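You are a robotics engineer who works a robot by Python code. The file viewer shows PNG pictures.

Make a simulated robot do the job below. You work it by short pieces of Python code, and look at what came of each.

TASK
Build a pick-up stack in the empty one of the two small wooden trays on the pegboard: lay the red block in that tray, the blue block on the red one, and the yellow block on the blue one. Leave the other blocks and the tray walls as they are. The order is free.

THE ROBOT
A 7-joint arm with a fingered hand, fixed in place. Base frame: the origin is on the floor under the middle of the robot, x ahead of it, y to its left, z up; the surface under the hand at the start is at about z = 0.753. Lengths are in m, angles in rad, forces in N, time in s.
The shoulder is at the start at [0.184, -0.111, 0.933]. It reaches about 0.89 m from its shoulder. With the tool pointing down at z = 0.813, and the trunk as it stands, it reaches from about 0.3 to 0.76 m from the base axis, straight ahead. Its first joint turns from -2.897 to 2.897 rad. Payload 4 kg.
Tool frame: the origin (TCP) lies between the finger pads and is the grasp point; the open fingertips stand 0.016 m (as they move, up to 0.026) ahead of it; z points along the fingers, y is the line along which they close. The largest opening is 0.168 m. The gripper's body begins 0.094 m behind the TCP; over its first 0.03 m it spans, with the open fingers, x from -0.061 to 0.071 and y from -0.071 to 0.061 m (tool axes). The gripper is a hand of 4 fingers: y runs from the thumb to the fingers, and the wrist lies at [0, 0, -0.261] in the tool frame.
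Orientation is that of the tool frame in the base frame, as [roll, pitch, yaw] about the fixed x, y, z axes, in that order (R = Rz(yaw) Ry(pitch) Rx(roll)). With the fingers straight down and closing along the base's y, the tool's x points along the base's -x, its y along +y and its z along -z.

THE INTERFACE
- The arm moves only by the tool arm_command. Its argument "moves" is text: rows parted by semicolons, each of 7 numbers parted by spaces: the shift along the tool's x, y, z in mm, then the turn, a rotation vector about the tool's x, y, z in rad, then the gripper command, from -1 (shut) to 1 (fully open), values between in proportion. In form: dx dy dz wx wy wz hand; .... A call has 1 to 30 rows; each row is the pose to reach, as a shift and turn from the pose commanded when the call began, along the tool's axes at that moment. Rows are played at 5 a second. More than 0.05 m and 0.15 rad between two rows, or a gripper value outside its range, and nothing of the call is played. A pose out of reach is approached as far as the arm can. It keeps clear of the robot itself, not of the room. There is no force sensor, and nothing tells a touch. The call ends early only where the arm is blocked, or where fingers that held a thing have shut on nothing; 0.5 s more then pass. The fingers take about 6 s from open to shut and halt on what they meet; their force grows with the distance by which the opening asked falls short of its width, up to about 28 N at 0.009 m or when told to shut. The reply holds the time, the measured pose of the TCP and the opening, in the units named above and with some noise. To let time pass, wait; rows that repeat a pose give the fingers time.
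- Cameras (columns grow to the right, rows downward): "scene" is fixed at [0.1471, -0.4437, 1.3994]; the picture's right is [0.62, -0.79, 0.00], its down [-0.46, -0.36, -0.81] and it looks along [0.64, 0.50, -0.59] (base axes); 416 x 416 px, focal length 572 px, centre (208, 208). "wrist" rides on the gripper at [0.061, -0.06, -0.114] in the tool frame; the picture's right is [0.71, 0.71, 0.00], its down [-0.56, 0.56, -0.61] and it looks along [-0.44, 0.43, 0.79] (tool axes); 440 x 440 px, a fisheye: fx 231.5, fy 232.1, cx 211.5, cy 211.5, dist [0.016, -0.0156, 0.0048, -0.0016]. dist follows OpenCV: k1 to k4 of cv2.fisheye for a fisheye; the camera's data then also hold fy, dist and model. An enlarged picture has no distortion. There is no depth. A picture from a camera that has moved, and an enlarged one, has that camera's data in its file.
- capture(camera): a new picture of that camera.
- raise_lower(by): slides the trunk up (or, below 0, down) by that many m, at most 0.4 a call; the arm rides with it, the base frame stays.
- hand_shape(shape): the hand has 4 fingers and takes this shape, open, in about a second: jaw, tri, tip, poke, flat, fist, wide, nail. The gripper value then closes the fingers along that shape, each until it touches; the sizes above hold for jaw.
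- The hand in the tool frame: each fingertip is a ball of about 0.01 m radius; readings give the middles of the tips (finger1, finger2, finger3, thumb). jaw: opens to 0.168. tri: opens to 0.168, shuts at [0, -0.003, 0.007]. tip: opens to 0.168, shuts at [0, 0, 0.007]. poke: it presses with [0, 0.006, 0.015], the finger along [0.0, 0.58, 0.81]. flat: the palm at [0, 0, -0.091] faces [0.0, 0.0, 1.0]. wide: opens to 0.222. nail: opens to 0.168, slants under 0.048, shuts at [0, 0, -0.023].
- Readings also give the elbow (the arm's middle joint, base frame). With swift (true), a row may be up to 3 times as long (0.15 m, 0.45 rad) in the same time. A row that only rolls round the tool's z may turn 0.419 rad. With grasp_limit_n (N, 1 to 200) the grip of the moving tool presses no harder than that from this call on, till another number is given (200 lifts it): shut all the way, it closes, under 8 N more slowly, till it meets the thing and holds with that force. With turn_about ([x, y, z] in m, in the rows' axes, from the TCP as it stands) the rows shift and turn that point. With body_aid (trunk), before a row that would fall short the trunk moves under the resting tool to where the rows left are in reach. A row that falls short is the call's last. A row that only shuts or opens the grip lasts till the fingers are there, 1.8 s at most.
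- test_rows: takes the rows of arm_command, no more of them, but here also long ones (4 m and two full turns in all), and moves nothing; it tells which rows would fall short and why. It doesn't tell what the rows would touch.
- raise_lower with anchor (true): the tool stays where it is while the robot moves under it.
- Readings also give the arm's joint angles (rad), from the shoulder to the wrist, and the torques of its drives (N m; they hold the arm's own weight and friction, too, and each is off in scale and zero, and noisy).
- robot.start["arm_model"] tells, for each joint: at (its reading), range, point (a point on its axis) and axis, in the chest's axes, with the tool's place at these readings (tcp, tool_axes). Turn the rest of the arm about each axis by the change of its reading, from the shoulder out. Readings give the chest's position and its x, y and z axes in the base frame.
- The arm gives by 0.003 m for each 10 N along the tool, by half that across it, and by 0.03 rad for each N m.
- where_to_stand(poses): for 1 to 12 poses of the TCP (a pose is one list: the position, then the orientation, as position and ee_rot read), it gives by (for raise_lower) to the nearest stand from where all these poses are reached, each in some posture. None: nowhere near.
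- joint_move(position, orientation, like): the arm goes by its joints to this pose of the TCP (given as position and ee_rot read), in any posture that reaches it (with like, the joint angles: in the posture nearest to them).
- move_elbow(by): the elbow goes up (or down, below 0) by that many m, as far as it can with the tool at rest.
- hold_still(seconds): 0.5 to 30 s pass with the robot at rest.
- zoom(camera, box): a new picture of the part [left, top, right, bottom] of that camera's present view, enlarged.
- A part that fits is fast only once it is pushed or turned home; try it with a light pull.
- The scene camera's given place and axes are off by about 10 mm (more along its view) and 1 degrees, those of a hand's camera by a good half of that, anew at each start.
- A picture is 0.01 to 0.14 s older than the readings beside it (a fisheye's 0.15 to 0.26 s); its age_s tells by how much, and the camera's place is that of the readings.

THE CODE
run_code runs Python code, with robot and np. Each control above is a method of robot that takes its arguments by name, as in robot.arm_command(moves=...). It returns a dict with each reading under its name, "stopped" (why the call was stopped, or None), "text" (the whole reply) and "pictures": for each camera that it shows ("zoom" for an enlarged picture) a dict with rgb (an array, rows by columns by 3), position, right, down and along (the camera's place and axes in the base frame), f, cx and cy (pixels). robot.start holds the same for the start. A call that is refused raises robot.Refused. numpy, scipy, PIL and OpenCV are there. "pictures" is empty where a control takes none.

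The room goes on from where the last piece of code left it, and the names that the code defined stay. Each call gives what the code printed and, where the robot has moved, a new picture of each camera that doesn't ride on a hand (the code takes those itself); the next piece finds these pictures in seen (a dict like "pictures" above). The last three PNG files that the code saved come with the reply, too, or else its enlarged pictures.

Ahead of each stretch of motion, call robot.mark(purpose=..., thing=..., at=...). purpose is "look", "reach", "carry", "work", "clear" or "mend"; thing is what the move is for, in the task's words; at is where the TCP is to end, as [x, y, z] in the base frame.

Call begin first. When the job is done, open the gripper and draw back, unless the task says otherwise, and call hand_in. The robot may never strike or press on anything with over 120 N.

Request:
begin()

```text
The code runs in /workdir/runs/start0.
clock: 0.0
position: [0.4518, -0.0694, 1.0553]
ee_rot: [-3.139, 0.001, -3.14]
finger_gap: 0.1681
shape: jaw
fingertips: [[0.0927, -0.0001, 0.0079], [0.0, 0.0927, 0.0068], [-0.0925, 0.0, 0.0077], [0.0001, -0.0932, 0.0071]]
joint angles: [0.73, -0.81, -0.182, 1.745, -0.279, 1.578, -1.211]
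joint torques: [0.35, 0.01, -5.96, -6.77, 0.06, 0.13, 0.06]
elbow: [0.172, -0.1135, 1.2767]
trunk travel left (down, up): [-0.497, 0.093]
chest position: [0.0001, 0.0002, 1.0121]
chest axes: [[1.0, -0.0002, 0.0], [0.0002, 1.0, 0.0], [0.0, 0.0, 1.0]]
at 0 s; pictures: scene
```

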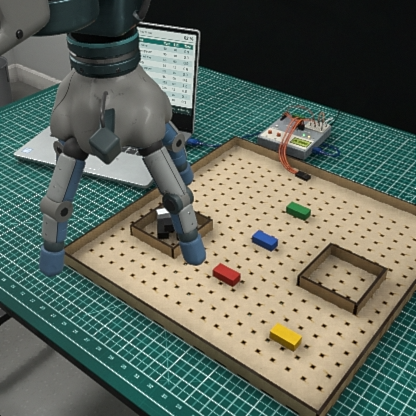

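```python
from PIL import Image
import cv2
print({k:v for k,v in robot.start.items() if k not in('pictures','text')})
def save(p,name,s=1):
    im=Image.fromarray(np.asarray(p['rgb']).astype(np.uint8))
    if s!=1: im=im.resize((int(im.width*s),int(im.height*s)),Image.LANCZOS)
    im.save(name)
def meta(p): return {k:v for k,v in p.items() if k!='rgb'}
r=robot.capture(camera='scene'); S0=r['pictures']['scene']; save(S0,'s0.png',2); print(meta(S0))
r=robot.capture(camera='wrist'); W0=r['pictures']['wrist']; save(W0,'w0.png',2); print(meta(W0))
r=robot.zoom(camera='scene',box=[200,190,400,390]); Z0=r['pictures']['zoom']; save(Z0,'z0.png'); print(meta(Z0),Z0['rgb'].shape)
```

```text
{'stopped': None, 'clock': 0.0, 'position': [0.4518, -0.0694, 1.0553], 'ee_rot': [-3.139, 0.001, -3.14], 'finger_gap': 0.1681, 'shape': 'jaw', 'fingertips': [[0.0927, -0.0001, 0.0079], [0.0, 0.0927, 0.0068], [-0.0925, 0.0, 0.0077], [0.0001, -0.0932, 0.0071]], 'joint angles': [0.73, -0.81, -0.182, 1.745, -0.279, 1.578, -1.211], 'joint torques': [0.35, 0.01, -5.96, -6.77, 0.06, 0.13, 0.06], 'elbow': [0.172, -0.1135, 1.2767], 'trunk travel left (down, up)': [-0.497, 0.093], 'chest position': [0.0001, 0.0002, 1.0121], 'chest axes': [[1.0, -0.0002, 0.0], [0.0002, 1.0, 0.0], [0.0, 0.0, 1.0]], 'arm_model': {'at': [0.7299, -0.81018, -0.18151, 1.74515, -0.27978, 1.57778, -1.21056], 'range': [[-2.86234, 2.86234], [-2.35619, 2.35619], [-1.46608, 2.05949], [0.03491, 2.56563], [-1.46608, 1.46608], [-2.00713, 2.00713], [-3.00197, 3.00197]], 'point': [[0.06, 0.0, -0.1597], [0.1837, -0.1107, -0.0797], [0.1837, -0.1107, 0.0001], [0.1717, -0.1116, 0.2645], [0.3823, -0.0947, 0.302], [0.4524, -0.0683, 0.3025], [0.4525, -0.0685, 0.2325]], 'axis': [[0.0, 0.0, -1.0], [0.0, 0.0, -1.0], [-0.0801, 0.9968, 0.0], [-0.0801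, 0.9968, 0.0], [0.0072, 0.0006, -1.0], [-0.3523, 0.9359, -0.002], [0.0007, -0.0019, -1.0]], 'slides': [False, False, False, False, False, False, False], 'tcp': [0.4526, -0.0688, 0.0417], 'tool_axes': [[-1.0, 0.0002, -0.0007], [0.0002, 1.0, -0.0019], [0.0007, -0.0019, -1.0]]}}
{'position': array([ 0.1471, -0.4437,  1.3994]), 'right': array([ 0.6157, -0.788 ,  0.    ]), 'down': array([-0.4639, -0.3625, -0.8083]), 'along': array([ 0.637 ,  0.4977, -0.5887]), 'f': 571.5, 'cx': 208.0, 'cy': 208.0, 'age_s': 0.067}
{'position': array([ 0.3913, -0.1287,  1.1695]), 'right': array([-0.7064,  0.7078, -0.0012]), 'down': array([0.5578, 0.5579, 0.6145]), 'along': array([ 0.4357,  0.4334, -0.7889]), 'f': 231.5, 'cx': 211.5, 'cy': 211.5, 'fy': 232.1, 'dist': array([ 0.016 , -0.0156,  0.0048, -0.0016]), 'model': 'fisheye', 'age_s': 0.252}
{'position': array([ 0.1471, -0.4437,  1.3994]), 'right': array([ 0.6157, -0.788 ,  0.    ]), 'down': array([-0.4639, -0.3625, -0.8083]), 'along': array([ 0.637 ,  0.4977, -0.5887]), 'f': 1188.7, 'cx': 16.6, 'cy': 37.4, 'age_s': 0.067} (416, 416, 3)
at 0 s; pictures: s0.png, w0.png, z0.png
```

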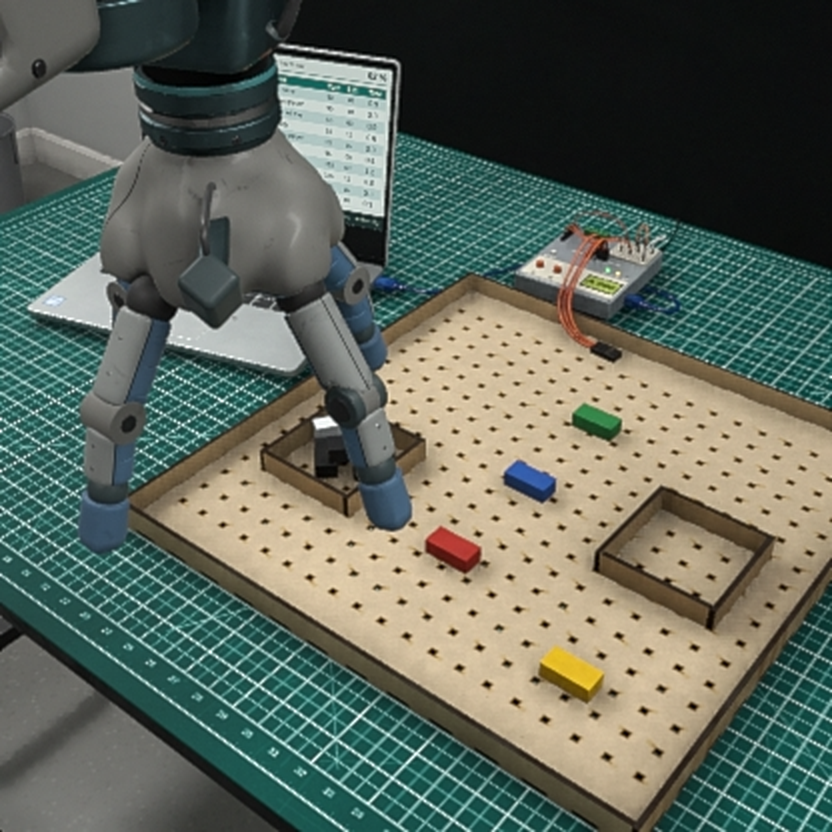

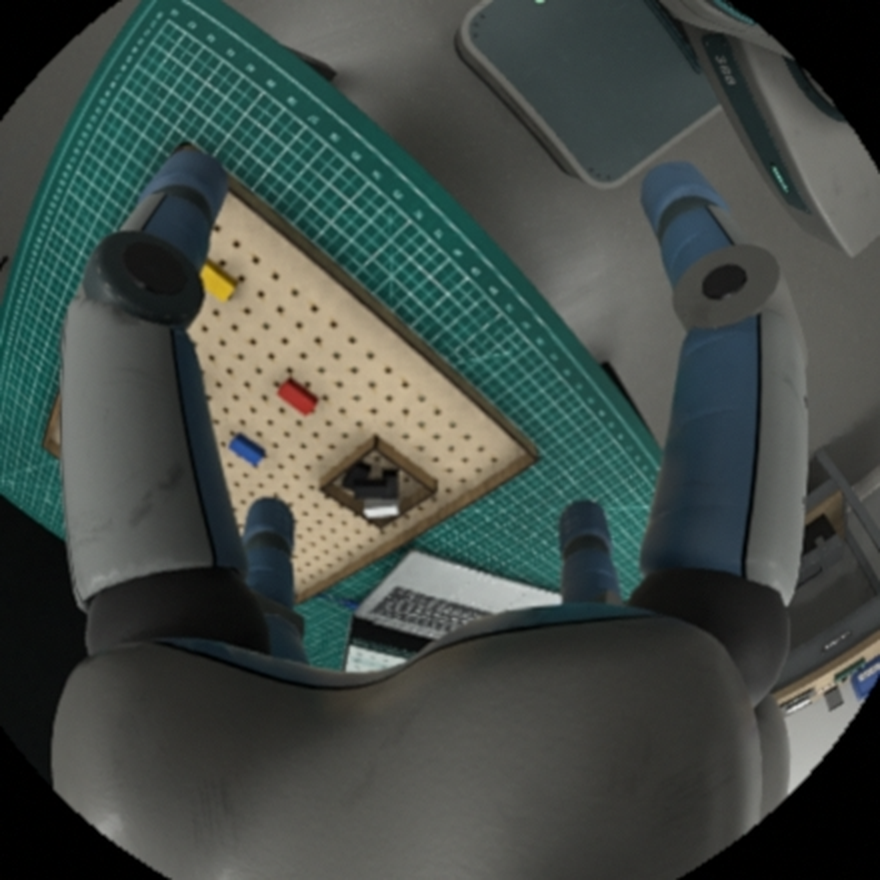

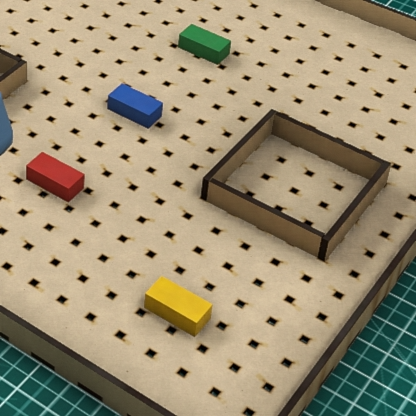

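```python
def zoom(cam,cx,cy,h):
    r=robot.zoom(camera=cam,box=[cx-h,cy-h,cx+h,cy+h]); return r['pictures']['zoom']
ZS={}
for n,(x,y) in dict(red=(226,274),blue=(265,240),yellow=(286,337)).items():
    ZS[n]=zoom('scene',x,y,26); save(ZS[n],f'zs_{n}.png',2); print(meta(ZS[n]))
```

```text
{'position': array([ 0.1471, -0.4437,  1.3994]), 'right': array([ 0.6157, -0.788 ,  0.    ]), 'down': array([-0.4639, -0.3625, -0.8083]), 'along': array([ 0.637 ,  0.4977, -0.5887]), 'f': 4571.8, 'cx': 64.0, 'cy': -320.0, 'age_s': 0.067}
{'position': array([ 0.1471, -0.4437,  1.3994]), 'right': array([ 0.6157, -0.788 ,  0.    ]), 'down': array([-0.4639, -0.3625, -0.8083]), 'along': array([ 0.637 ,  0.4977, -0.5887]), 'f': 4571.8, 'cx': -248.0, 'cy': -48.0, 'age_s': 0.067}
{'position': array([ 0.1471, -0.4437,  1.3994]), 'right': array([ 0.6157, -0.788 ,  0.    ]), 'down': array([-0.4639, -0.3625, -0.8083]), 'along': array([ 0.637 ,  0.4977, -0.5887]), 'f': 4571.8, 'cx': -416.0, 'cy': -824.0, 'age_s': 0.067}
at 0 s; pictures: zs_red.png, zs_blue.png, zs_yellow.png
```

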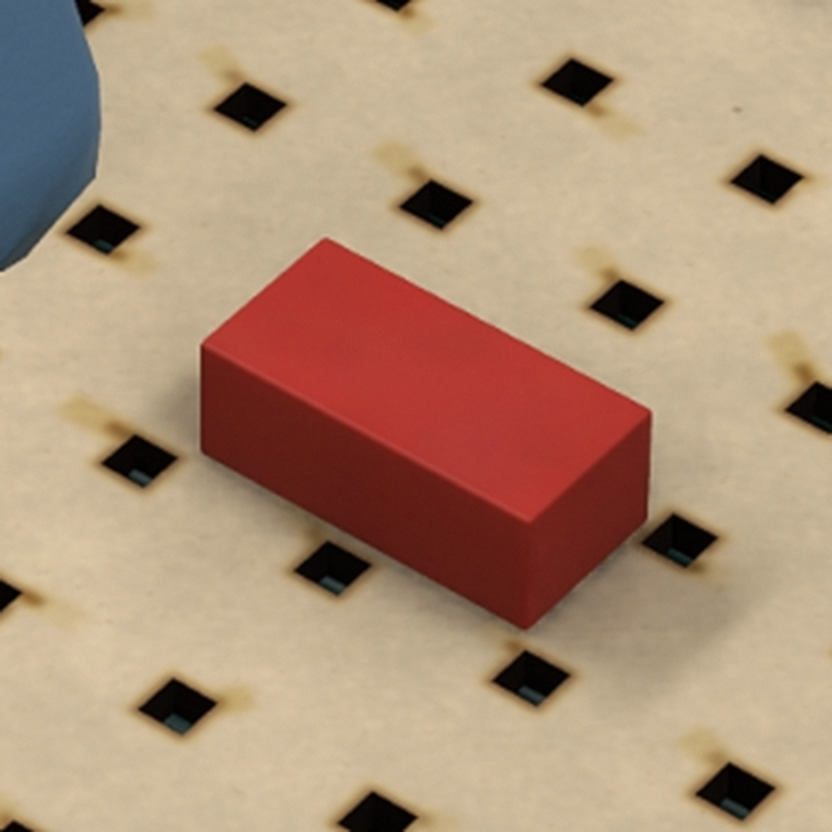

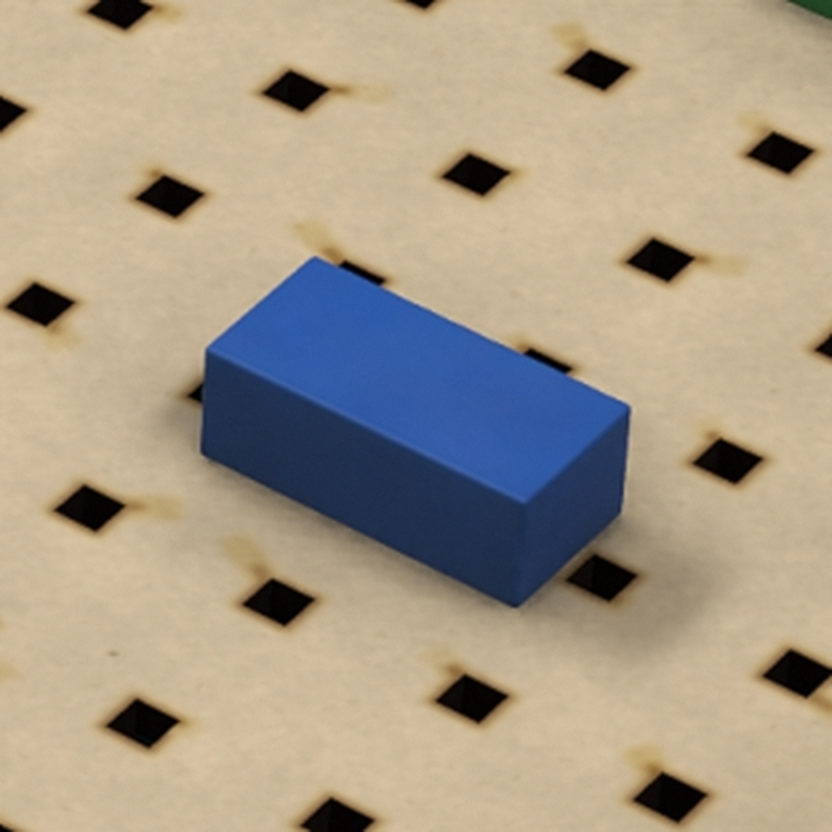

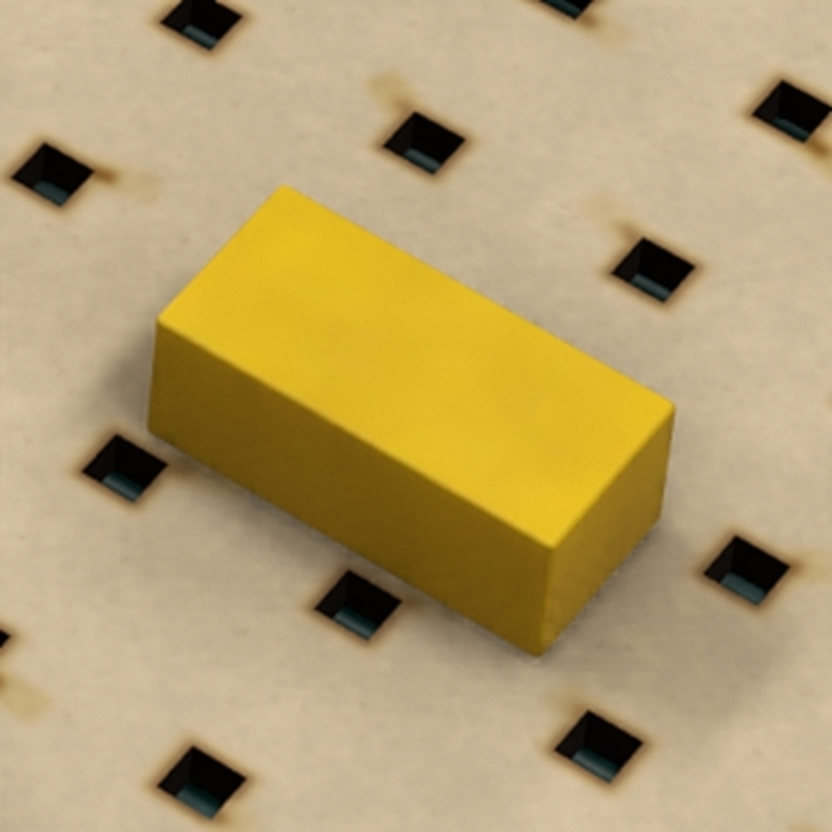

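```python
ZW={}
for n,(x,y) in dict(red=(149,198),blue=(123,225),yellow=(109,141)).items():
    ZW[n]=zoom('wrist',x,y,22); save(ZW[n],f'zw_{n}.png',2); print(meta(ZW[n]))
```

```text
{'position': array([ 0.3913, -0.1287,  1.1695]), 'right': array([-0.7064,  0.7078, -0.0012]), 'down': array([0.5578, 0.5579, 0.6145]), 'along': array([ 0.4357,  0.4334, -0.7889]), 'f': 1641.4, 'cx': 680.9, 'cy': 320.6, 'age_s': 0.252}
{'position': array([ 0.3913, -0.1287,  1.1695]), 'right': array([-0.7064,  0.7078, -0.0012]), 'down': array([0.5578, 0.5579, 0.6145]), 'along': array([ 0.4357,  0.4334, -0.7889]), 'f': 1641.4, 'cx': 889.0, 'cy': 115.7, 'age_s': 0.252}
{'position': array([ 0.3913, -0.1287,  1.1695]), 'right': array([-0.7064,  0.7078, -0.0012]), 'down': array([0.5578, 0.5579, 0.6145]), 'along': array([ 0.4357,  0.4334, -0.7889]), 'f': 1641.4, 'cx': 1040.2, 'cy': 785.4, 'age_s': 0.252}
at 0 s; pictures: zw_red.png, zw_blue.png, zw_yellow.png
```

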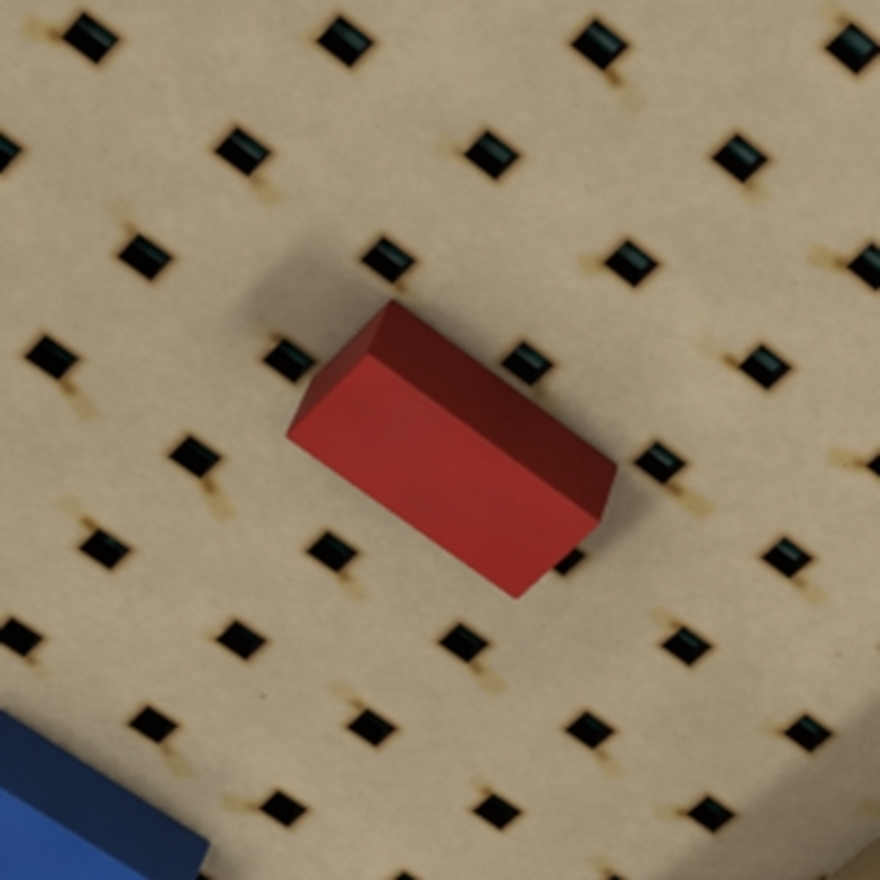

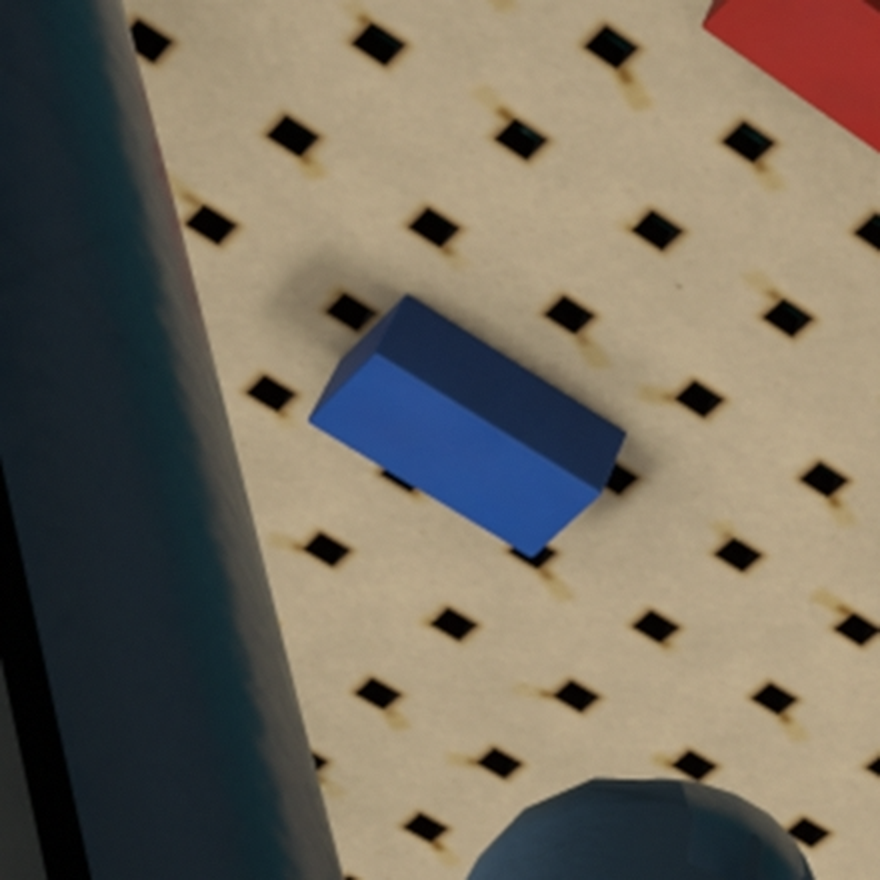

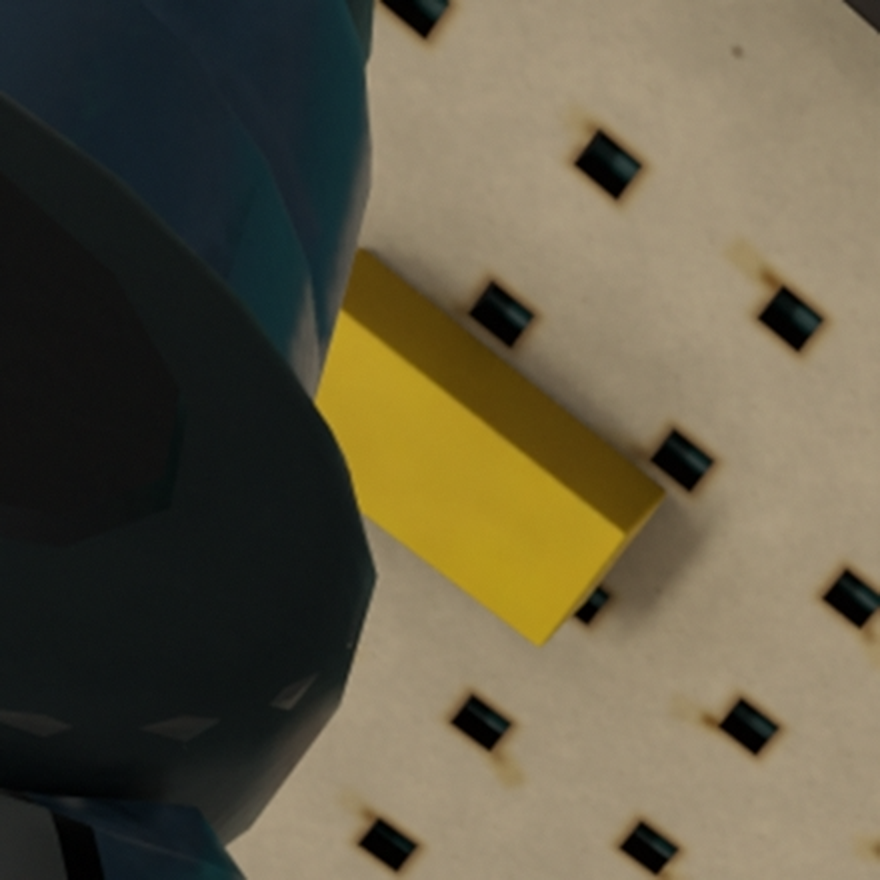

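```python
np.set_printoptions(precision=4,suppress=True)
def ray(p,u,v,s=1):
    u=(u+0.5)/s-0.5 if False else u/s; v=v/s
    if p.get('model')=='fisheye':
        K=np.array([[p['f'],0,p['cx']],[0,p['fy'],p['cy']],[0,0,1]])
        x,y=cv2.fisheye.undistortPoints(np.array([[[u,v]]],float),K,np.array(p['dist']))[0,0]
    else:
        x=(u-p['cx'])/p['f']; y=(v-p['cy'])/p['f']
    d=p['right']*x+p['down']*y+p['along']
    return np.array(p['position']),d/np.linalg.norm(d)
def tri(rays):
    A=np.zeros((3,3));b=np.zeros(3)
    for o,d in rays:
        M=np.eye(3)-np.outer(d,d);A+=M;b+=M@o
    P=np.linalg.solve(A,b)
    return P,[np.linalg.norm(np.cross(P-o,d)) for o,d in rays]
def onz(p,u,v,z,s=1):
    o,d=ray(p,u,v,s); return o+d*(z-o[2])/d[2]
sc=dict(red=dict(A=(325,237),B=(201,345),C=(529,521),D=(652,411),b=(202,451),c=(526,630),d=(648,518)),
 blue=dict(A=(315,256),B=(207,349),C=(526,501),D=(630,406),b=(202,454),c=(517,607),d=(622,511)),
 yellow=dict(A=(284,184),B=(158,319),C=(553,547),D=(675,405),b=(149,430),c=(540,658),d=(659,519)))
wr=dict(red=dict(C=(369,352),B=(600,521),A=(517,598),D=(287,435),c=(393,298),b=(617,465)),
 blue=dict(C=(378,352),B=(600,491),A=(531,558),D=(309,421),c=(407,294),b=(626,432)),
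 yellow=dict(B=(625,535),A=(541,647),b=(665,493),c=(363,247)))
for n in sc:
    for k in wr[n]:
        P,e=tri([ray(ZS[n],*sc[n][k],2),ray(ZW[n],*wr[n][k],2)]); print(n,k,P,np.round(e,4))
ZS['tray']=zoom('scene',342,278,50); save(ZS['tray'],'zs_tray.png',2)
ZS['tray2']=zoom('scene',172,230,50); save(ZS['tray2'],'zs_tray2.png',2)
ZW['tray2']=zoom('wrist',190,240,36); save(ZW['tray2'],'zw_tray2.png',2)
```

```text
red C [ 0.7125 -0.044   0.7372] [0.0114 0.0114]
red B [0.7157 0.0023 0.734 ] [0.0117 0.0117]
red A [0.7415 0.0041 0.7299] [0.0113 0.0113]
red D [ 0.7377 -0.0428  0.7334] [0.011 0.011]
red c [ 0.7111 -0.0446  0.7232] [0.0116 0.0116]
red b [0.7135 0.0009 0.7212] [0.012 0.012]
blue C [ 0.8451 -0.04    0.7238] [0.0093 0.0093]
blue B [0.8521 0.0086 0.7177] [0.0093 0.0093]
blue A [0.8785 0.01   0.7149] [0.0086 0.0086]
blue D [ 0.869  -0.0398  0.7228] [0.0087 0.0087]
blue c [ 0.8428 -0.041   0.71  ] [0.0095 0.0095]
blue b [0.8502 0.0078 0.7032] [0.0097 0.0097]
yellow B [ 0.6489 -0.157   0.7488] [0.0112 0.0112]
yellow A [ 0.6721 -0.1568  0.7466] [0.011 0.011]
yellow b [ 0.6484 -0.1572  0.7342] [0.0114 0.0114]
yellow c [ 0.6462 -0.201   0.7361] [0.0113 0.0113]
at 0 s; pictures: zs_tray.png, zs_tray2.png, zw_tray2.png
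```

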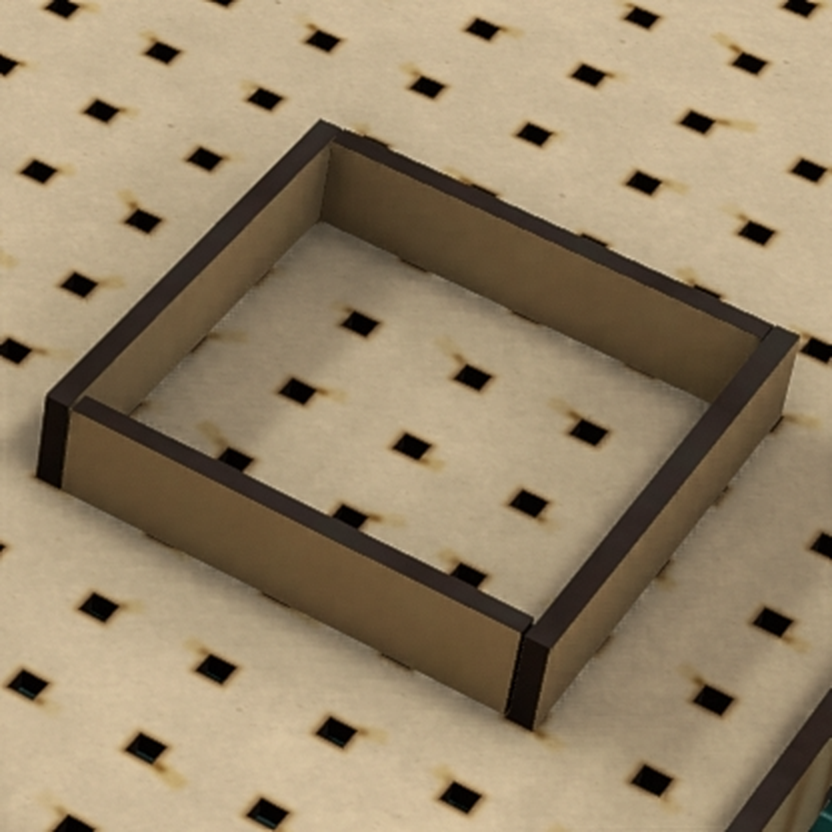

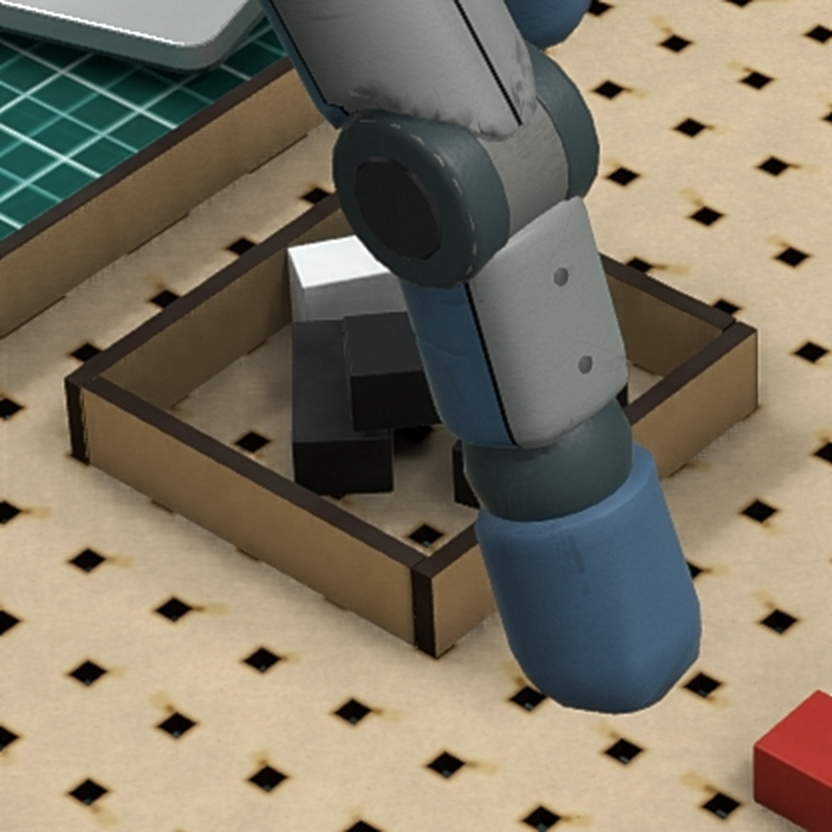

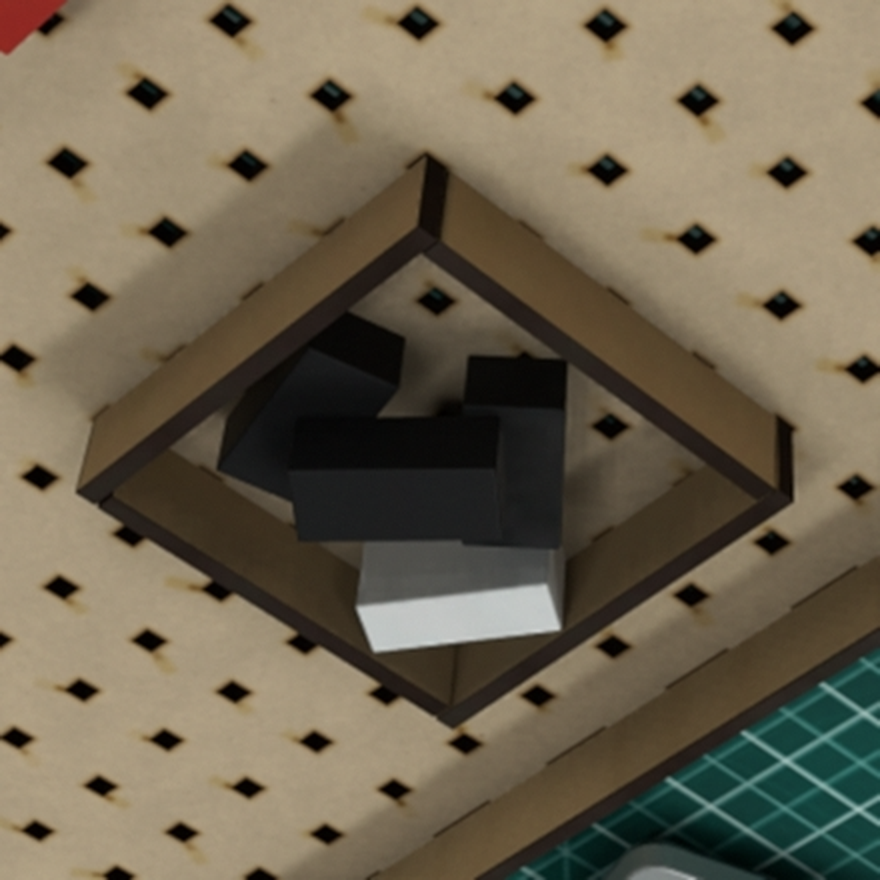

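```python
for n in sc:
    for k in sc[n]:
        z=0.76 if k.islower() else 0.775
        print(n,k,onz(ZS[n],*sc[n][k],z,2), onz(ZW[n],*wr[n][k],z,2) if k in wr[n] else '')
from scipy import ndimage as ndi
def holes(p,thr=0.38,amin=12):
    rgb=np.asarray(p['rgb']).astype(float); g=rgb.mean(2)
    bg=ndi.median_filter(g[::4,::4],size=15); bg=cv2.resize(bg,(g.shape[1],g.shape[0]))
    m=(rgb[...,0]<thr*bg*1.1)
    L,n=ndi.label(m); out=[]
    for i,sl in enumerate(ndi.find_objects(L)):
        mm=L==i+1; a=mm.sum()
        if a<amin or a>3000: continue
        if sl[0].start<3 or sl[1].start<3 or sl[0].stop>g.shape[0]-3 or sl[1].stop>g.shape[1]-3: continue
        k=max(3,int(np.sqrt(a)*0.35))
        ring=ndi.binary_dilation(mm,iterations=k+2)&~ndi.binary_dilation(mm,iterations=k)
        c=rgb[ring]
        ok=(c[:,0]>c[:,1])&(c[:,1]>c[:,2])&(c[:,0]<1.35*c[:,1])&(c[:,2]>0.45*c[:,0])&(c[:,0]>85)
        if ok.mean()<0.97: continue
        ys,xs=np.nonzero(ndi.binary_fill_holes(mm))
        out.append((xs.mean()+0.5,ys.mean()+0.5,a))
    return np.array(out).reshape(-1,3)
for nm,p in [('s',ZS['red']),('w',ZW['red'])]:
    H=holes(p); print(nm)
    for h in H: print(np.round(h*[2,2,1]),onz(p,h[0],h[1],0.76))
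```

```text
red A [ 0.7148 -0.0257  0.775 ] [ 0.6934 -0.0079  0.775 ]
red B [ 0.694  -0.0257  0.775 ] [ 0.673  -0.0077  0.775 ]
red C [ 0.6936 -0.067   0.775 ] [ 0.6723 -0.049   0.775 ]
red D [ 0.7141 -0.0673  0.775 ] [ 0.6927 -0.0492  0.775 ]
red b [ 0.6946 -0.0255  0.76  ] [ 0.6734 -0.0077  0.76  ]
red c [ 0.6938 -0.0669  0.76  ] [ 0.6726 -0.0489  0.76  ]
red d [ 0.7145 -0.0672  0.76  ] 
blue A [ 0.8258 -0.0268  0.775 ] [ 0.8033 -0.0093  0.775 ]
blue B [ 0.805  -0.0267  0.775 ] [ 0.7823 -0.0095  0.775 ]
blue C [ 0.8046 -0.068   0.775 ] [ 0.7815 -0.0504  0.775 ]
blue D [ 0.825  -0.0682  0.775 ] [ 0.8021 -0.0507  0.775 ]
blue b [ 0.8053 -0.0266  0.76  ] [ 0.7827 -0.0092  0.76  ]
blue c [ 0.8049 -0.0679  0.76  ] [ 0.7822 -0.0504  0.76  ]
blue d [ 0.8254 -0.0682  0.76  ] 
yellow A [ 0.6622 -0.1701  0.775 ] [ 0.6416 -0.1515  0.775 ]
yellow B [ 0.6415 -0.1699  0.775 ] [ 0.6214 -0.1514  0.775 ]
yellow C [ 0.6408 -0.2113  0.775 ] 
yellow D [ 0.6613 -0.2115  0.775 ] 
yellow b [ 0.6418 -0.1699  0.76  ] [ 0.6217 -0.1514  0.76  ]
yellow c [ 0.6412 -0.2113  0.76  ] [ 0.6207 -0.1927  0.76  ]
yellow d [ 0.6613 -0.2116  0.76  ] 
s
[577.  83. 444.] [ 0.765  -0.0221  0.76  ]
[250. 107. 457.] [0.7402 0.0032 0.76  ]
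[767. 180. 464.] [ 0.7645 -0.047   0.76  ]
[436. 205. 471.] [ 0.7398 -0.0218  0.76  ]
[104. 230. 461.] [0.715  0.0033 0.76  ]
[627. 305. 490.] [ 0.7394 -0.0468  0.76  ]
[332. 569. 521.] [ 0.689  -0.0464  0.76  ]
[531. 678. 557.] [ 0.6886 -0.0714  0.76  ]
[178. 707. 569.] [ 0.6639 -0.0462  0.76  ]
[735. 791. 587.] [ 0.6882 -0.0963  0.76  ]
w
[ 90.  38. 363.] [ 0.667  -0.1029  0.76  ]
[345.  42. 365.] [ 0.6425 -0.0776  0.76  ]
[243. 152. 333.] [ 0.6674 -0.078   0.76  ]
[492. 155. 334.] [ 0.6429 -0.0527  0.76  ]
[740. 159. 339.] [ 0.6184 -0.0274  0.76  ]
[145. 257. 315.] [ 0.6922 -0.0783  0.76  ]
[631. 264. 315.] [ 0.6433 -0.0278  0.76  ]
[332. 552. 256.] [ 0.7179 -0.0289  0.76  ]
[787. 558. 255.] [0.6689 0.0217 0.76  ]
[241. 640. 239.] [ 0.7427 -0.0292  0.76  ]
[464. 643. 237.] [ 0.7183 -0.004   0.76  ]
[687. 646. 235.] [0.6938 0.0213 0.76  ]
[153. 725. 225.] [ 0.7675 -0.0296  0.76  ]
[371. 728. 227.] [ 0.7431 -0.0043  0.76  ]
[590. 731. 222.] [0.7186 0.021  0.76  ]
[808. 733. 219.] [0.6942 0.0463 0.76  ]
[283. 809. 206.] [ 0.7679 -0.0047  0.76  ]
[497. 812. 209.] [0.7435 0.0206 0.76  ]
[711. 814. 211.] [0.719  0.0459 0.76  ]
at 0 s; pictures: none, as the robot has not moved
```

```python
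for k,uv in dict(A=(322,120),B=(46,397),C=(552,646),D=(799,336)).items(): print(k,onz(ZS['tray'],*uv,0.783,2))
for k,uv in dict(b=(37,476),c=(533,731),d=(780,420),ain=(322,219)).items(): print(k,onz(ZS['tray'],*uv,0.76,2))
OBS_S=[];OBS_W0=[]
for cx in range(110,417,55):
    for cy in range(170,400,55):
        cx_=min(cx,416-35)
        p=zoom('scene',cx_,min(cy,416-35),35); H=holes(p,amin=40)
        if len(H): OBS_S.append((meta(p),H))
for cx in range(115,260,35):
    for cy in range(115,290,35):
        p=zoom('wrist',cx,cy,24); H=holes(p,amin=40)
        if len(H): OBS_W0.append((meta(p),H))
import matplotlib
print(sum(len(h) for _,h in OBS_S),sum(len(h) for _,h in OBS_W0))
```

```text
A [ 0.8639 -0.1471  0.783 ]
B [ 0.7581 -0.1453  0.783 ]
C [ 0.7575 -0.2499  0.783 ]
D [ 0.8621 -0.2506  0.783 ]
b [ 0.7606 -0.1443  0.76  ]
c [ 0.7586 -0.2495  0.76  ]
d [ 0.8635 -0.2506  0.76  ]
ain [ 0.8621 -0.1513  0.76  ]
Traceback (most recent call last):
  File "code6", line 14, in <module>
    import matplotlib
ModuleNotFoundError: No module named 'matplotlib'
at 0 s; pictures: 066_zoom.png, 067_zoom.png, 068_zoom.png
```

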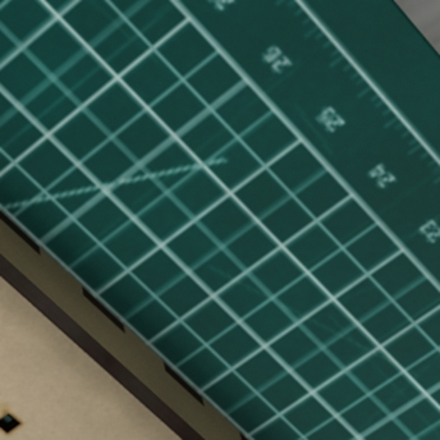

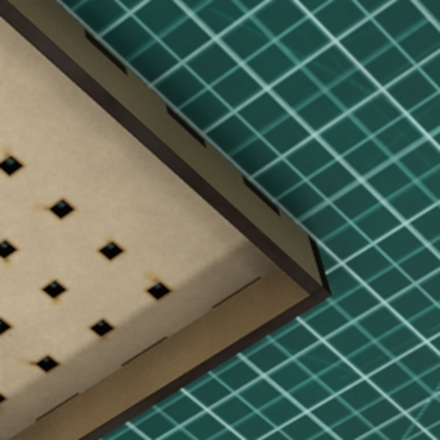

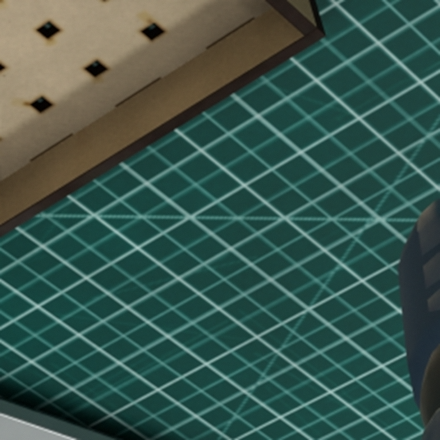

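```python
from scipy.spatial.transform import Rotation as Rot
pts=dict(red=[0.686,-0.031],blue=[0.795,-0.033],yellow=[0.634,-0.175],tray=[0.775,-0.17])
for yaw in [np.pi/2,-np.pi/2,np.pi,0]:
    for n,p in pts.items():
        try:
            r=robot.where_to_stand(poses=[[p[0],p[1],z,np.pi,0,yaw] for z in (0.775,0.85)])
            print(round(yaw,2),n,r['text'])
        except Exception as e: print(e)
```

```text
1.57 red by: 0.0
1.57 blue by: None
1.57 yellow by: 0.0
1.57 tray by: None
-1.57 red by: 0.0
-1.57 blue by: None
-1.57 yellow by: 0.0
-1.57 tray by: None
3.14 red by: 0.0
3.14 blue by: None
3.14 yellow by: 0.0
3.14 tray by: None
0 red by: 0.0
0 blue by: None
0 yellow by: 0.0
0 tray by: None
at 0 s; pictures: scene
```

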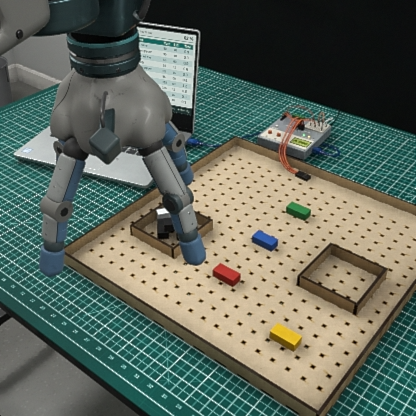

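```python
from scipy.optimize import least_squares
print(sum(len(h) for _,h in OBS_S),sum(len(h) for _,h in OBS_W0))
def norm_obs(OBS):
    X=[]
    for m,H in OBS:
        for h in H: X.append([(h[0]-m['cx'])/m['f'],(h[1]-m['cy'])/m['f']])
    return np.array(X)
def camRT(m): return np.stack([m['right'],m['down'],m['along']],1),np.array(m['position'])
def ortho(R):
    u,s,vt=np.linalg.svd(R); return u@vt
def plane(R,t,X,z):
    d=np.c_[X,np.ones(len(X))]@R.T; return t+d*((z-t[2])/d[:,2])[:,None]
def index(X,R,t,z,org,yaw=-0.015,pitch=0.025):
    P=plane(R,t,X,z)[:,:2]; c,s=np.cos(yaw),np.sin(yaw)
    G=(P-org)@np.array([[c,-s],[s,c]])/pitch
    I=np.round(G); 
    for rad in (3,5,8,30):
        ok=(np.abs(G-I).max(1)<0.2)&(np.linalg.norm(I-I[np.argmin(np.linalg.norm(G,axis=1))],axis=1)<rad)
        if ok.sum()<6: continue
        Hm,_=cv2.findHomography(X[ok],I[ok],cv2.RANSAC,0.03)
        G=cv2.perspectiveTransform(X[None],Hm)[0]; I=np.round(G)
    ok=np.abs(G-I).max(1)<0.025
    return X[ok],I[ok],np.abs(G-I)[ok].std()
Rs,ts=camRT(OBS_S[0][0]); Rs=ortho(Rs); Rw0,tw0=camRT(OBS_W0[0][0]); Rw0=ortho(Rw0)
XS,IS,e=index(norm_obs(OBS_S),Rs,ts,0.76,[0.689,-0.0464]); print(len(XS),e)
XW,IW,e=index(norm_obs(OBS_W0),Rw0,tw0,0.76,[0.6682,-0.0281]); print(len(XW),e)
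VIEWS=[(Rw0,tw0,XW,IW)]
def gridP(q,I,dz=0):
    c,s=np.cos(q[3]),np.sin(q[3]); I=np.atleast_2d(I)
    return np.c_[q[0]+q[4]*(c*I[:,0]-s*I[:,1]),q[1]+q[4]*(s*I[:,0]+c*I[:,1]),np.full(len(I),q[2]+dz)]
def corr(R,t,e): return R@Rot.from_rotvec(e[3:]).as_matrix(),t+R@e[:3]
def proj(R,t,P):
    Q=(np.atleast_2d(P)-t)@R; return Q[:,:2]/Q[:,2:]
EXTRA=[]
def resid(x):
    q=x[:5];es=x[5:11];ew=x[11:17]; out=[]
    out.append(((proj(*corr(Rs,ts,es),gridP(q,IS))-XS)/0.0004).ravel())
    for i,(R,t,X,I) in enumerate(VIEWS):
        ev=x[17+6*i:23+6*i]
        out.append(((proj(*corr(*corr(R,t,ev),ew),gridP(q,I))-X)/0.001).ravel())
        out.append(ev/np.array([.0005]*3+[.002]*3))
    out+= [es/np.array([.006,.006,.012,.012,.012,.012]),ew/np.array([.004,.004,.006,.007,.007,.007]),[(q[2]-0.76)/0.01]]
    for f in EXTRA: out.append(f(x))
    return np.concatenate(out)
def BA():
    global XB
    x0=np.r_[0.67,-0.03,0.76,-0.015,0.025,np.zeros(12+6*len(VIEWS))]
    s=least_squares(resid,x0,x_scale=0.01); XB=s.x
    sd=np.sqrt(np.diag(np.linalg.inv(s.jac.T@s.jac)))
    print('grid',np.round(s.x[:5],5).tolist(),sd[:5]);print('scene',s.x[5:11],sd[5:11]);print('wrist',s.x[11:17],sd[11:17]);print('rms',np.sqrt(np.mean(s.fun**2)))
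    print(s.x[17:].reshape(-1,6))
BA()
def pose_R(tilt,yaw=0,roll=0):
    # tool y along base y, fingers lean forward by tilt
    R0=np.diag([-1.,1,-1])
    return Rot.from_euler('z',yaw).as_matrix()@Rot.from_euler('y',-tilt).as_matrix()@R0@Rot.from_euler('z',roll).as_matrix()
def eul(R): return Rot.from_matrix(R).as_euler('xyz').tolist()
for n,p,yw in [('blue',[0.797,-0.033],0),('tray',[0.793,-0.183],0),('tray',[0.793,-0.183],-0.24),('tray-near',[0.775,-0.183],0)]:
    print(n,yw,[(t,robot.where_to_stand(poses=[[p[0],p[1],z]+eul(pose_R(t,yw)) for z in (0.778,0.85)])['by']) for t in (0.08,0.1,0.12,0.14,0.16,0.18,0.2,0.25)])
```

```text
292 208
292 0.0006617666768074003
208 0.0011734561330946436
grid [0.67414, -0.03224, 0.75605, -0.0085, 0.0251] [0.0067 0.0051 0.008  0.0059 0.0005]
scene [-0.013  -0.0042 -0.0053 -0.009  -0.008  -0.0001] [0.0038 0.0033 0.0094 0.0003 0.0048 0.0035]
wrist [-0.0057 -0.0018  0.0004 -0.     -0.0003 -0.006 ] [0.0034 0.0035 0.0049 0.002  0.0039 0.0047]
rms 0.11499771603827884
[[-0.0001 -0.      0.     -0.     -0.     -0.0005]]
blue 0 [(0.08, None), (0.1, None), (0.12, None), (0.14, None), (0.16, None), (0.18, 0.0), (0.2, 0.0), (0.25, 0.0)]
tray 0 [(0.08, None), (0.1, None), (0.12, None), (0.14, None), (0.16, None), (0.18, None), (0.2, 0.0), (0.25, 0.0)]
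tray -0.24 [(0.08, None), (0.1, None), (0.12, None), (0.14, None), (0.16, None), (0.18, 0.0), (0.2, 0.0), (0.25, 0.0)]
tray-near 0 [(0.08, None), (0.1, None), (0.12, 0.0), (0.14, 0.0), (0.16, 0.0), (0.18, 0.0), (0.2, 0.0), (0.25, 0.0)]
at 0 s; pictures: scene
```

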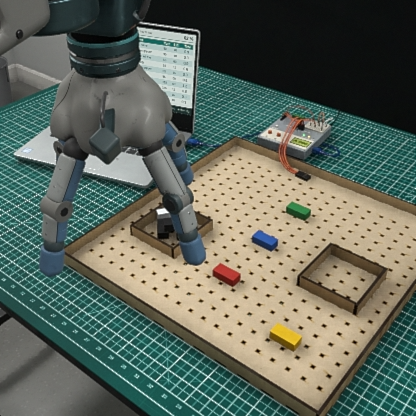

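```python
FT0={}
ims=[]
for n,(x,y) in dict(thumb=(94,92),f1=(338,100),f2=(292,265),f3=(134,263)).items():
    FT0[n]=zoom('wrist',x,y,30); ims.append(np.asarray(FT0[n]['rgb'])); print(meta(FT0[n]))
Image.fromarray(np.vstack([np.hstack(ims[:2]),np.hstack([ims[3],ims[2]])]).astype(np.uint8)).save('ft.png')
FS0={};ims=[]
for n,(x,y) in dict(f1=(52,256),thumb=(192,246),f3=(184,170)).items():
    FS0[n]=zoom('scene',x,y,30); ims.append(np.asarray(FS0[n]['rgb']))
Image.fromarray(np.hstack(ims).astype(np.uint8)).save('fs.png')
```

```text
{'position': array([ 0.3913, -0.1287,  1.1695]), 'right': array([-0.7064,  0.7078, -0.0012]), 'down': array([0.5578, 0.5579, 0.6145]), 'along': array([ 0.4357,  0.4334, -0.7889]), 'f': 929.1, 'cx': 827.1, 'cy': 835.7, 'age_s': 0.252}
{'position': array([ 0.3913, -0.1287,  1.1695]), 'right': array([-0.7064,  0.7078, -0.0012]), 'down': array([0.5578, 0.5579, 0.6145]), 'along': array([ 0.4357,  0.4334, -0.7889]), 'f': 904.6, 'cx': -418.0, 'cy': 782.6, 'age_s': 0.252}
{'position': array([ 0.3913, -0.1287,  1.1695]), 'right': array([-0.7064,  0.7078, -0.0012]), 'down': array([0.5578, 0.5579, 0.6145]), 'along': array([ 0.4357,  0.4334, -0.7889]), 'f': 1379.8, 'cx': -306.9, 'cy': -132.7, 'age_s': 0.252}
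{'position': array([ 0.3913, -0.1287,  1.1695]), 'right': array([-0.7064,  0.7078, -0.0012]), 'down': array([0.5578, 0.5579, 0.6145]), 'along': array([ 0.4357,  0.4334, -0.7889]), 'f': 1401.9, 'cx': 732.6, 'cy': -123.5, 'age_s': 0.252}
at 0 s; pictures: ft.png, fs.png
```

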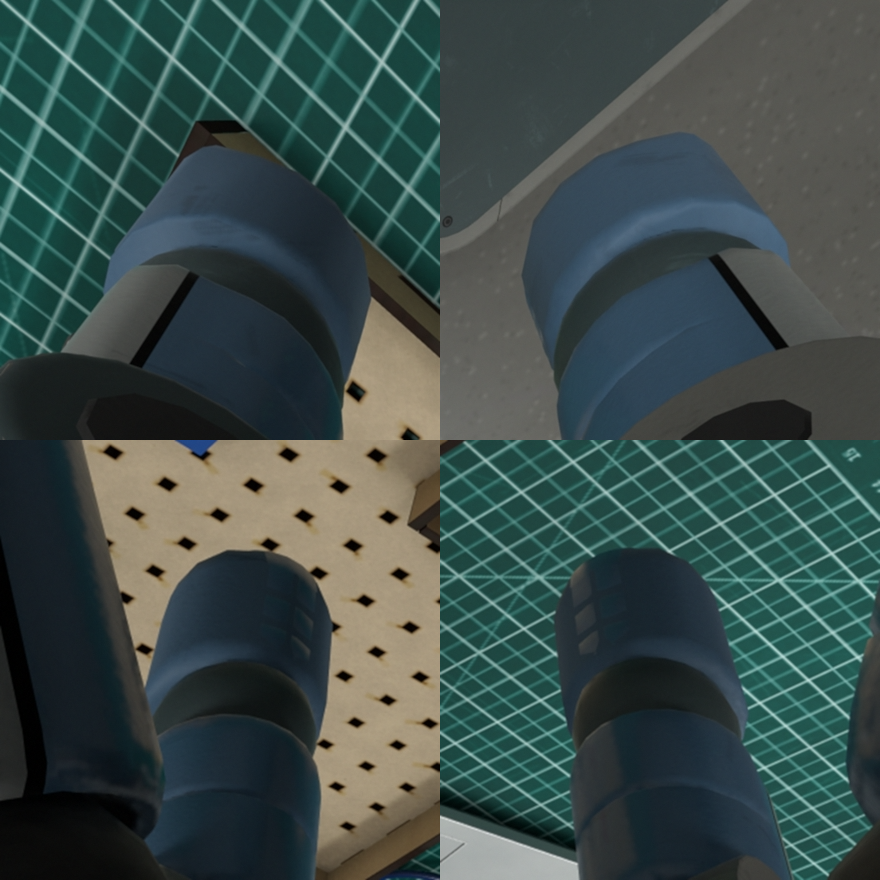

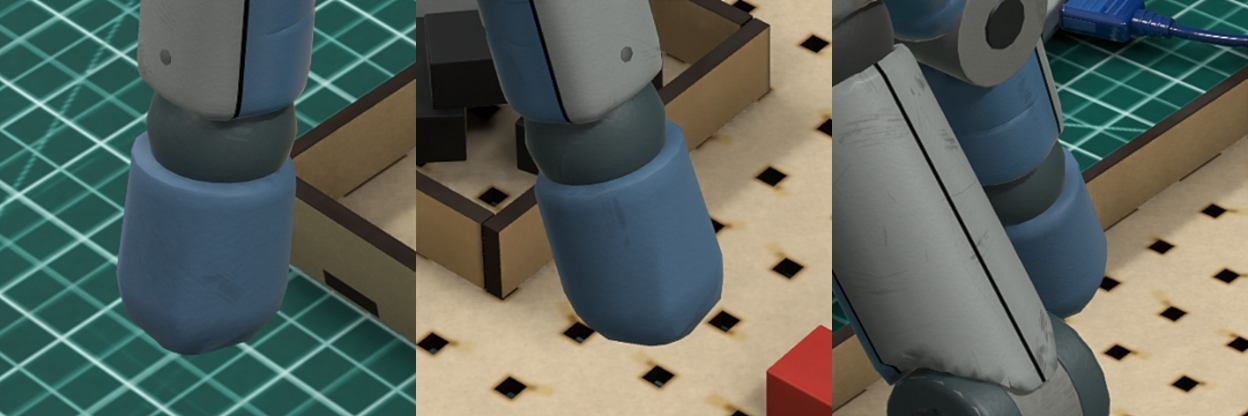

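```python
def TR(r): return Rot.from_euler('xyz',r['ee_rot']).as_matrix(),np.array(r['position'])
Rt,pt=TR(robot.start); tips=pt+np.array(robot.start['fingertips'])@Rt.T
def nrm(p,u,v,s=1): return np.array([(u/s-p['cx'])/p['f'],(v/s-p['cy'])/p['f']])
TIPOBS=[(tips[0],nrm(FS0['f1'],203,270)),(tips[3],nrm(FS0['thumb'],224,262))]
EXTRA[:]=[lambda x: np.concatenate([(proj(*corr(Rs,ts,x[5:11]),P)[0]-X)*np.linalg.norm(P-ts)/0.0012 for P,X in TIPOBS])]
print(EXTRA[0](XB))
BA()
def scene_pt(p,u,v,dz,s=2):
    return plane(*corr(Rs,ts,XB[5:11]),nrm(p,u,v,s)[None],XB[2]+dz)[0]
def report():
    for n in sc:
        P=np.array([scene_pt(ZS[n],*sc[n][k],0.0148) for k in 'ABCD']); d=(P[0]+P[1]-P[2]-P[3])/2
        print(n,P.mean(0),'len',np.linalg.norm(d),'w',np.linalg.norm(P[0]+P[3]-P[1]-P[2])/2,'yaw',np.arctan2(-d[0],d[1]), scene_pt(ZS[n],*sc[n]['c'],0)-P[2])
    P=np.array([scene_pt(ZS['tray'],*uv,0.022) for uv in [(322,120),(46,397),(552,646),(799,336)]]); print(P,P.mean(0),scene_pt(ZS['tray'],533,731,0))
report()
robot.mark(purpose='reach',thing='red block',at=[0.688,-0.032,0.777])
r=robot.hand_shape(shape='tip'); print(r['text'])
```

```text
[-0.056  -2.8291 -2.7879 -3.359 ]
grid [0.67074, -0.03034, 0.76297, -0.00685, 0.02471] [0.0056 0.0042 0.0066 0.0055 0.0003]
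scene [-0.0153 -0.0069  0.0037 -0.009  -0.0094 -0.001 ] [0.0024 0.001  0.0054 0.0003 0.0044 0.0033]
wrist [-0.0043  0.0007  0.0017 -0.      0.0006 -0.0072] [0.001  0.0019 0.0044 0.002  0.0037 0.0045]
rms 0.1260993295524472
[[-0.0001  0.      0.     -0.      0.0001 -0.0006]]
red [ 0.6858 -0.0303  0.7778] len 0.04098063274633486 w 0.020283983490571488 yaw -0.004017057774994402 [-0.     -0.     -0.0148]
blue [ 0.7946 -0.0311  0.7778] len 0.040873292581681576 w 0.02016056432572072 yaw -0.0040122270429949645 [ 0.      0.0001 -0.0148]
yellow [ 0.6354 -0.1734  0.7778] len 0.04103894250288657 w 0.020261022311369264 yaw -0.008958013081546852 [ 0.0001 -0.0001 -0.0148]
[[ 0.8443 -0.1291  0.785 ]
 [ 0.7405 -0.1277  0.785 ]
 [ 0.7409 -0.2313  0.785 ]
 [ 0.8435 -0.2315  0.785 ]] [ 0.7923 -0.1799  0.785 ] [ 0.7411 -0.2312  0.763 ]
clock: 0.9
position: [0.4518, -0.0693, 1.0553]
ee_rot: [-3.139, 0.001, -3.14]
finger_gap: 0.1681
shape: tip
fingertips: [[0.1219, 0.0001, -0.0093], [0.0, 0.0927, 0.0068], [-0.121, -0.0003, -0.01], [0.0001, -0.0932, 0.0071]]
joint angles: [0.73, -0.81, -0.182, 1.745, -0.279, 1.578, -1.211]
joint torques: [0.33, 0.03, -5.93, -6.76, 0.03, 0.11, 0.05]
elbow: [0.172, -0.1135, 1.2767]
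trunk travel left (down, up): [-0.497, 0.093]
chest position: [0.0001, 0.0002, 1.0121]
chest axes: [[1.0, 0.0001, 0.0], [-0.0001, 1.0, 0.0], [0.0, 0.0, 1.0]]
at 1 s; pictures: scene
```

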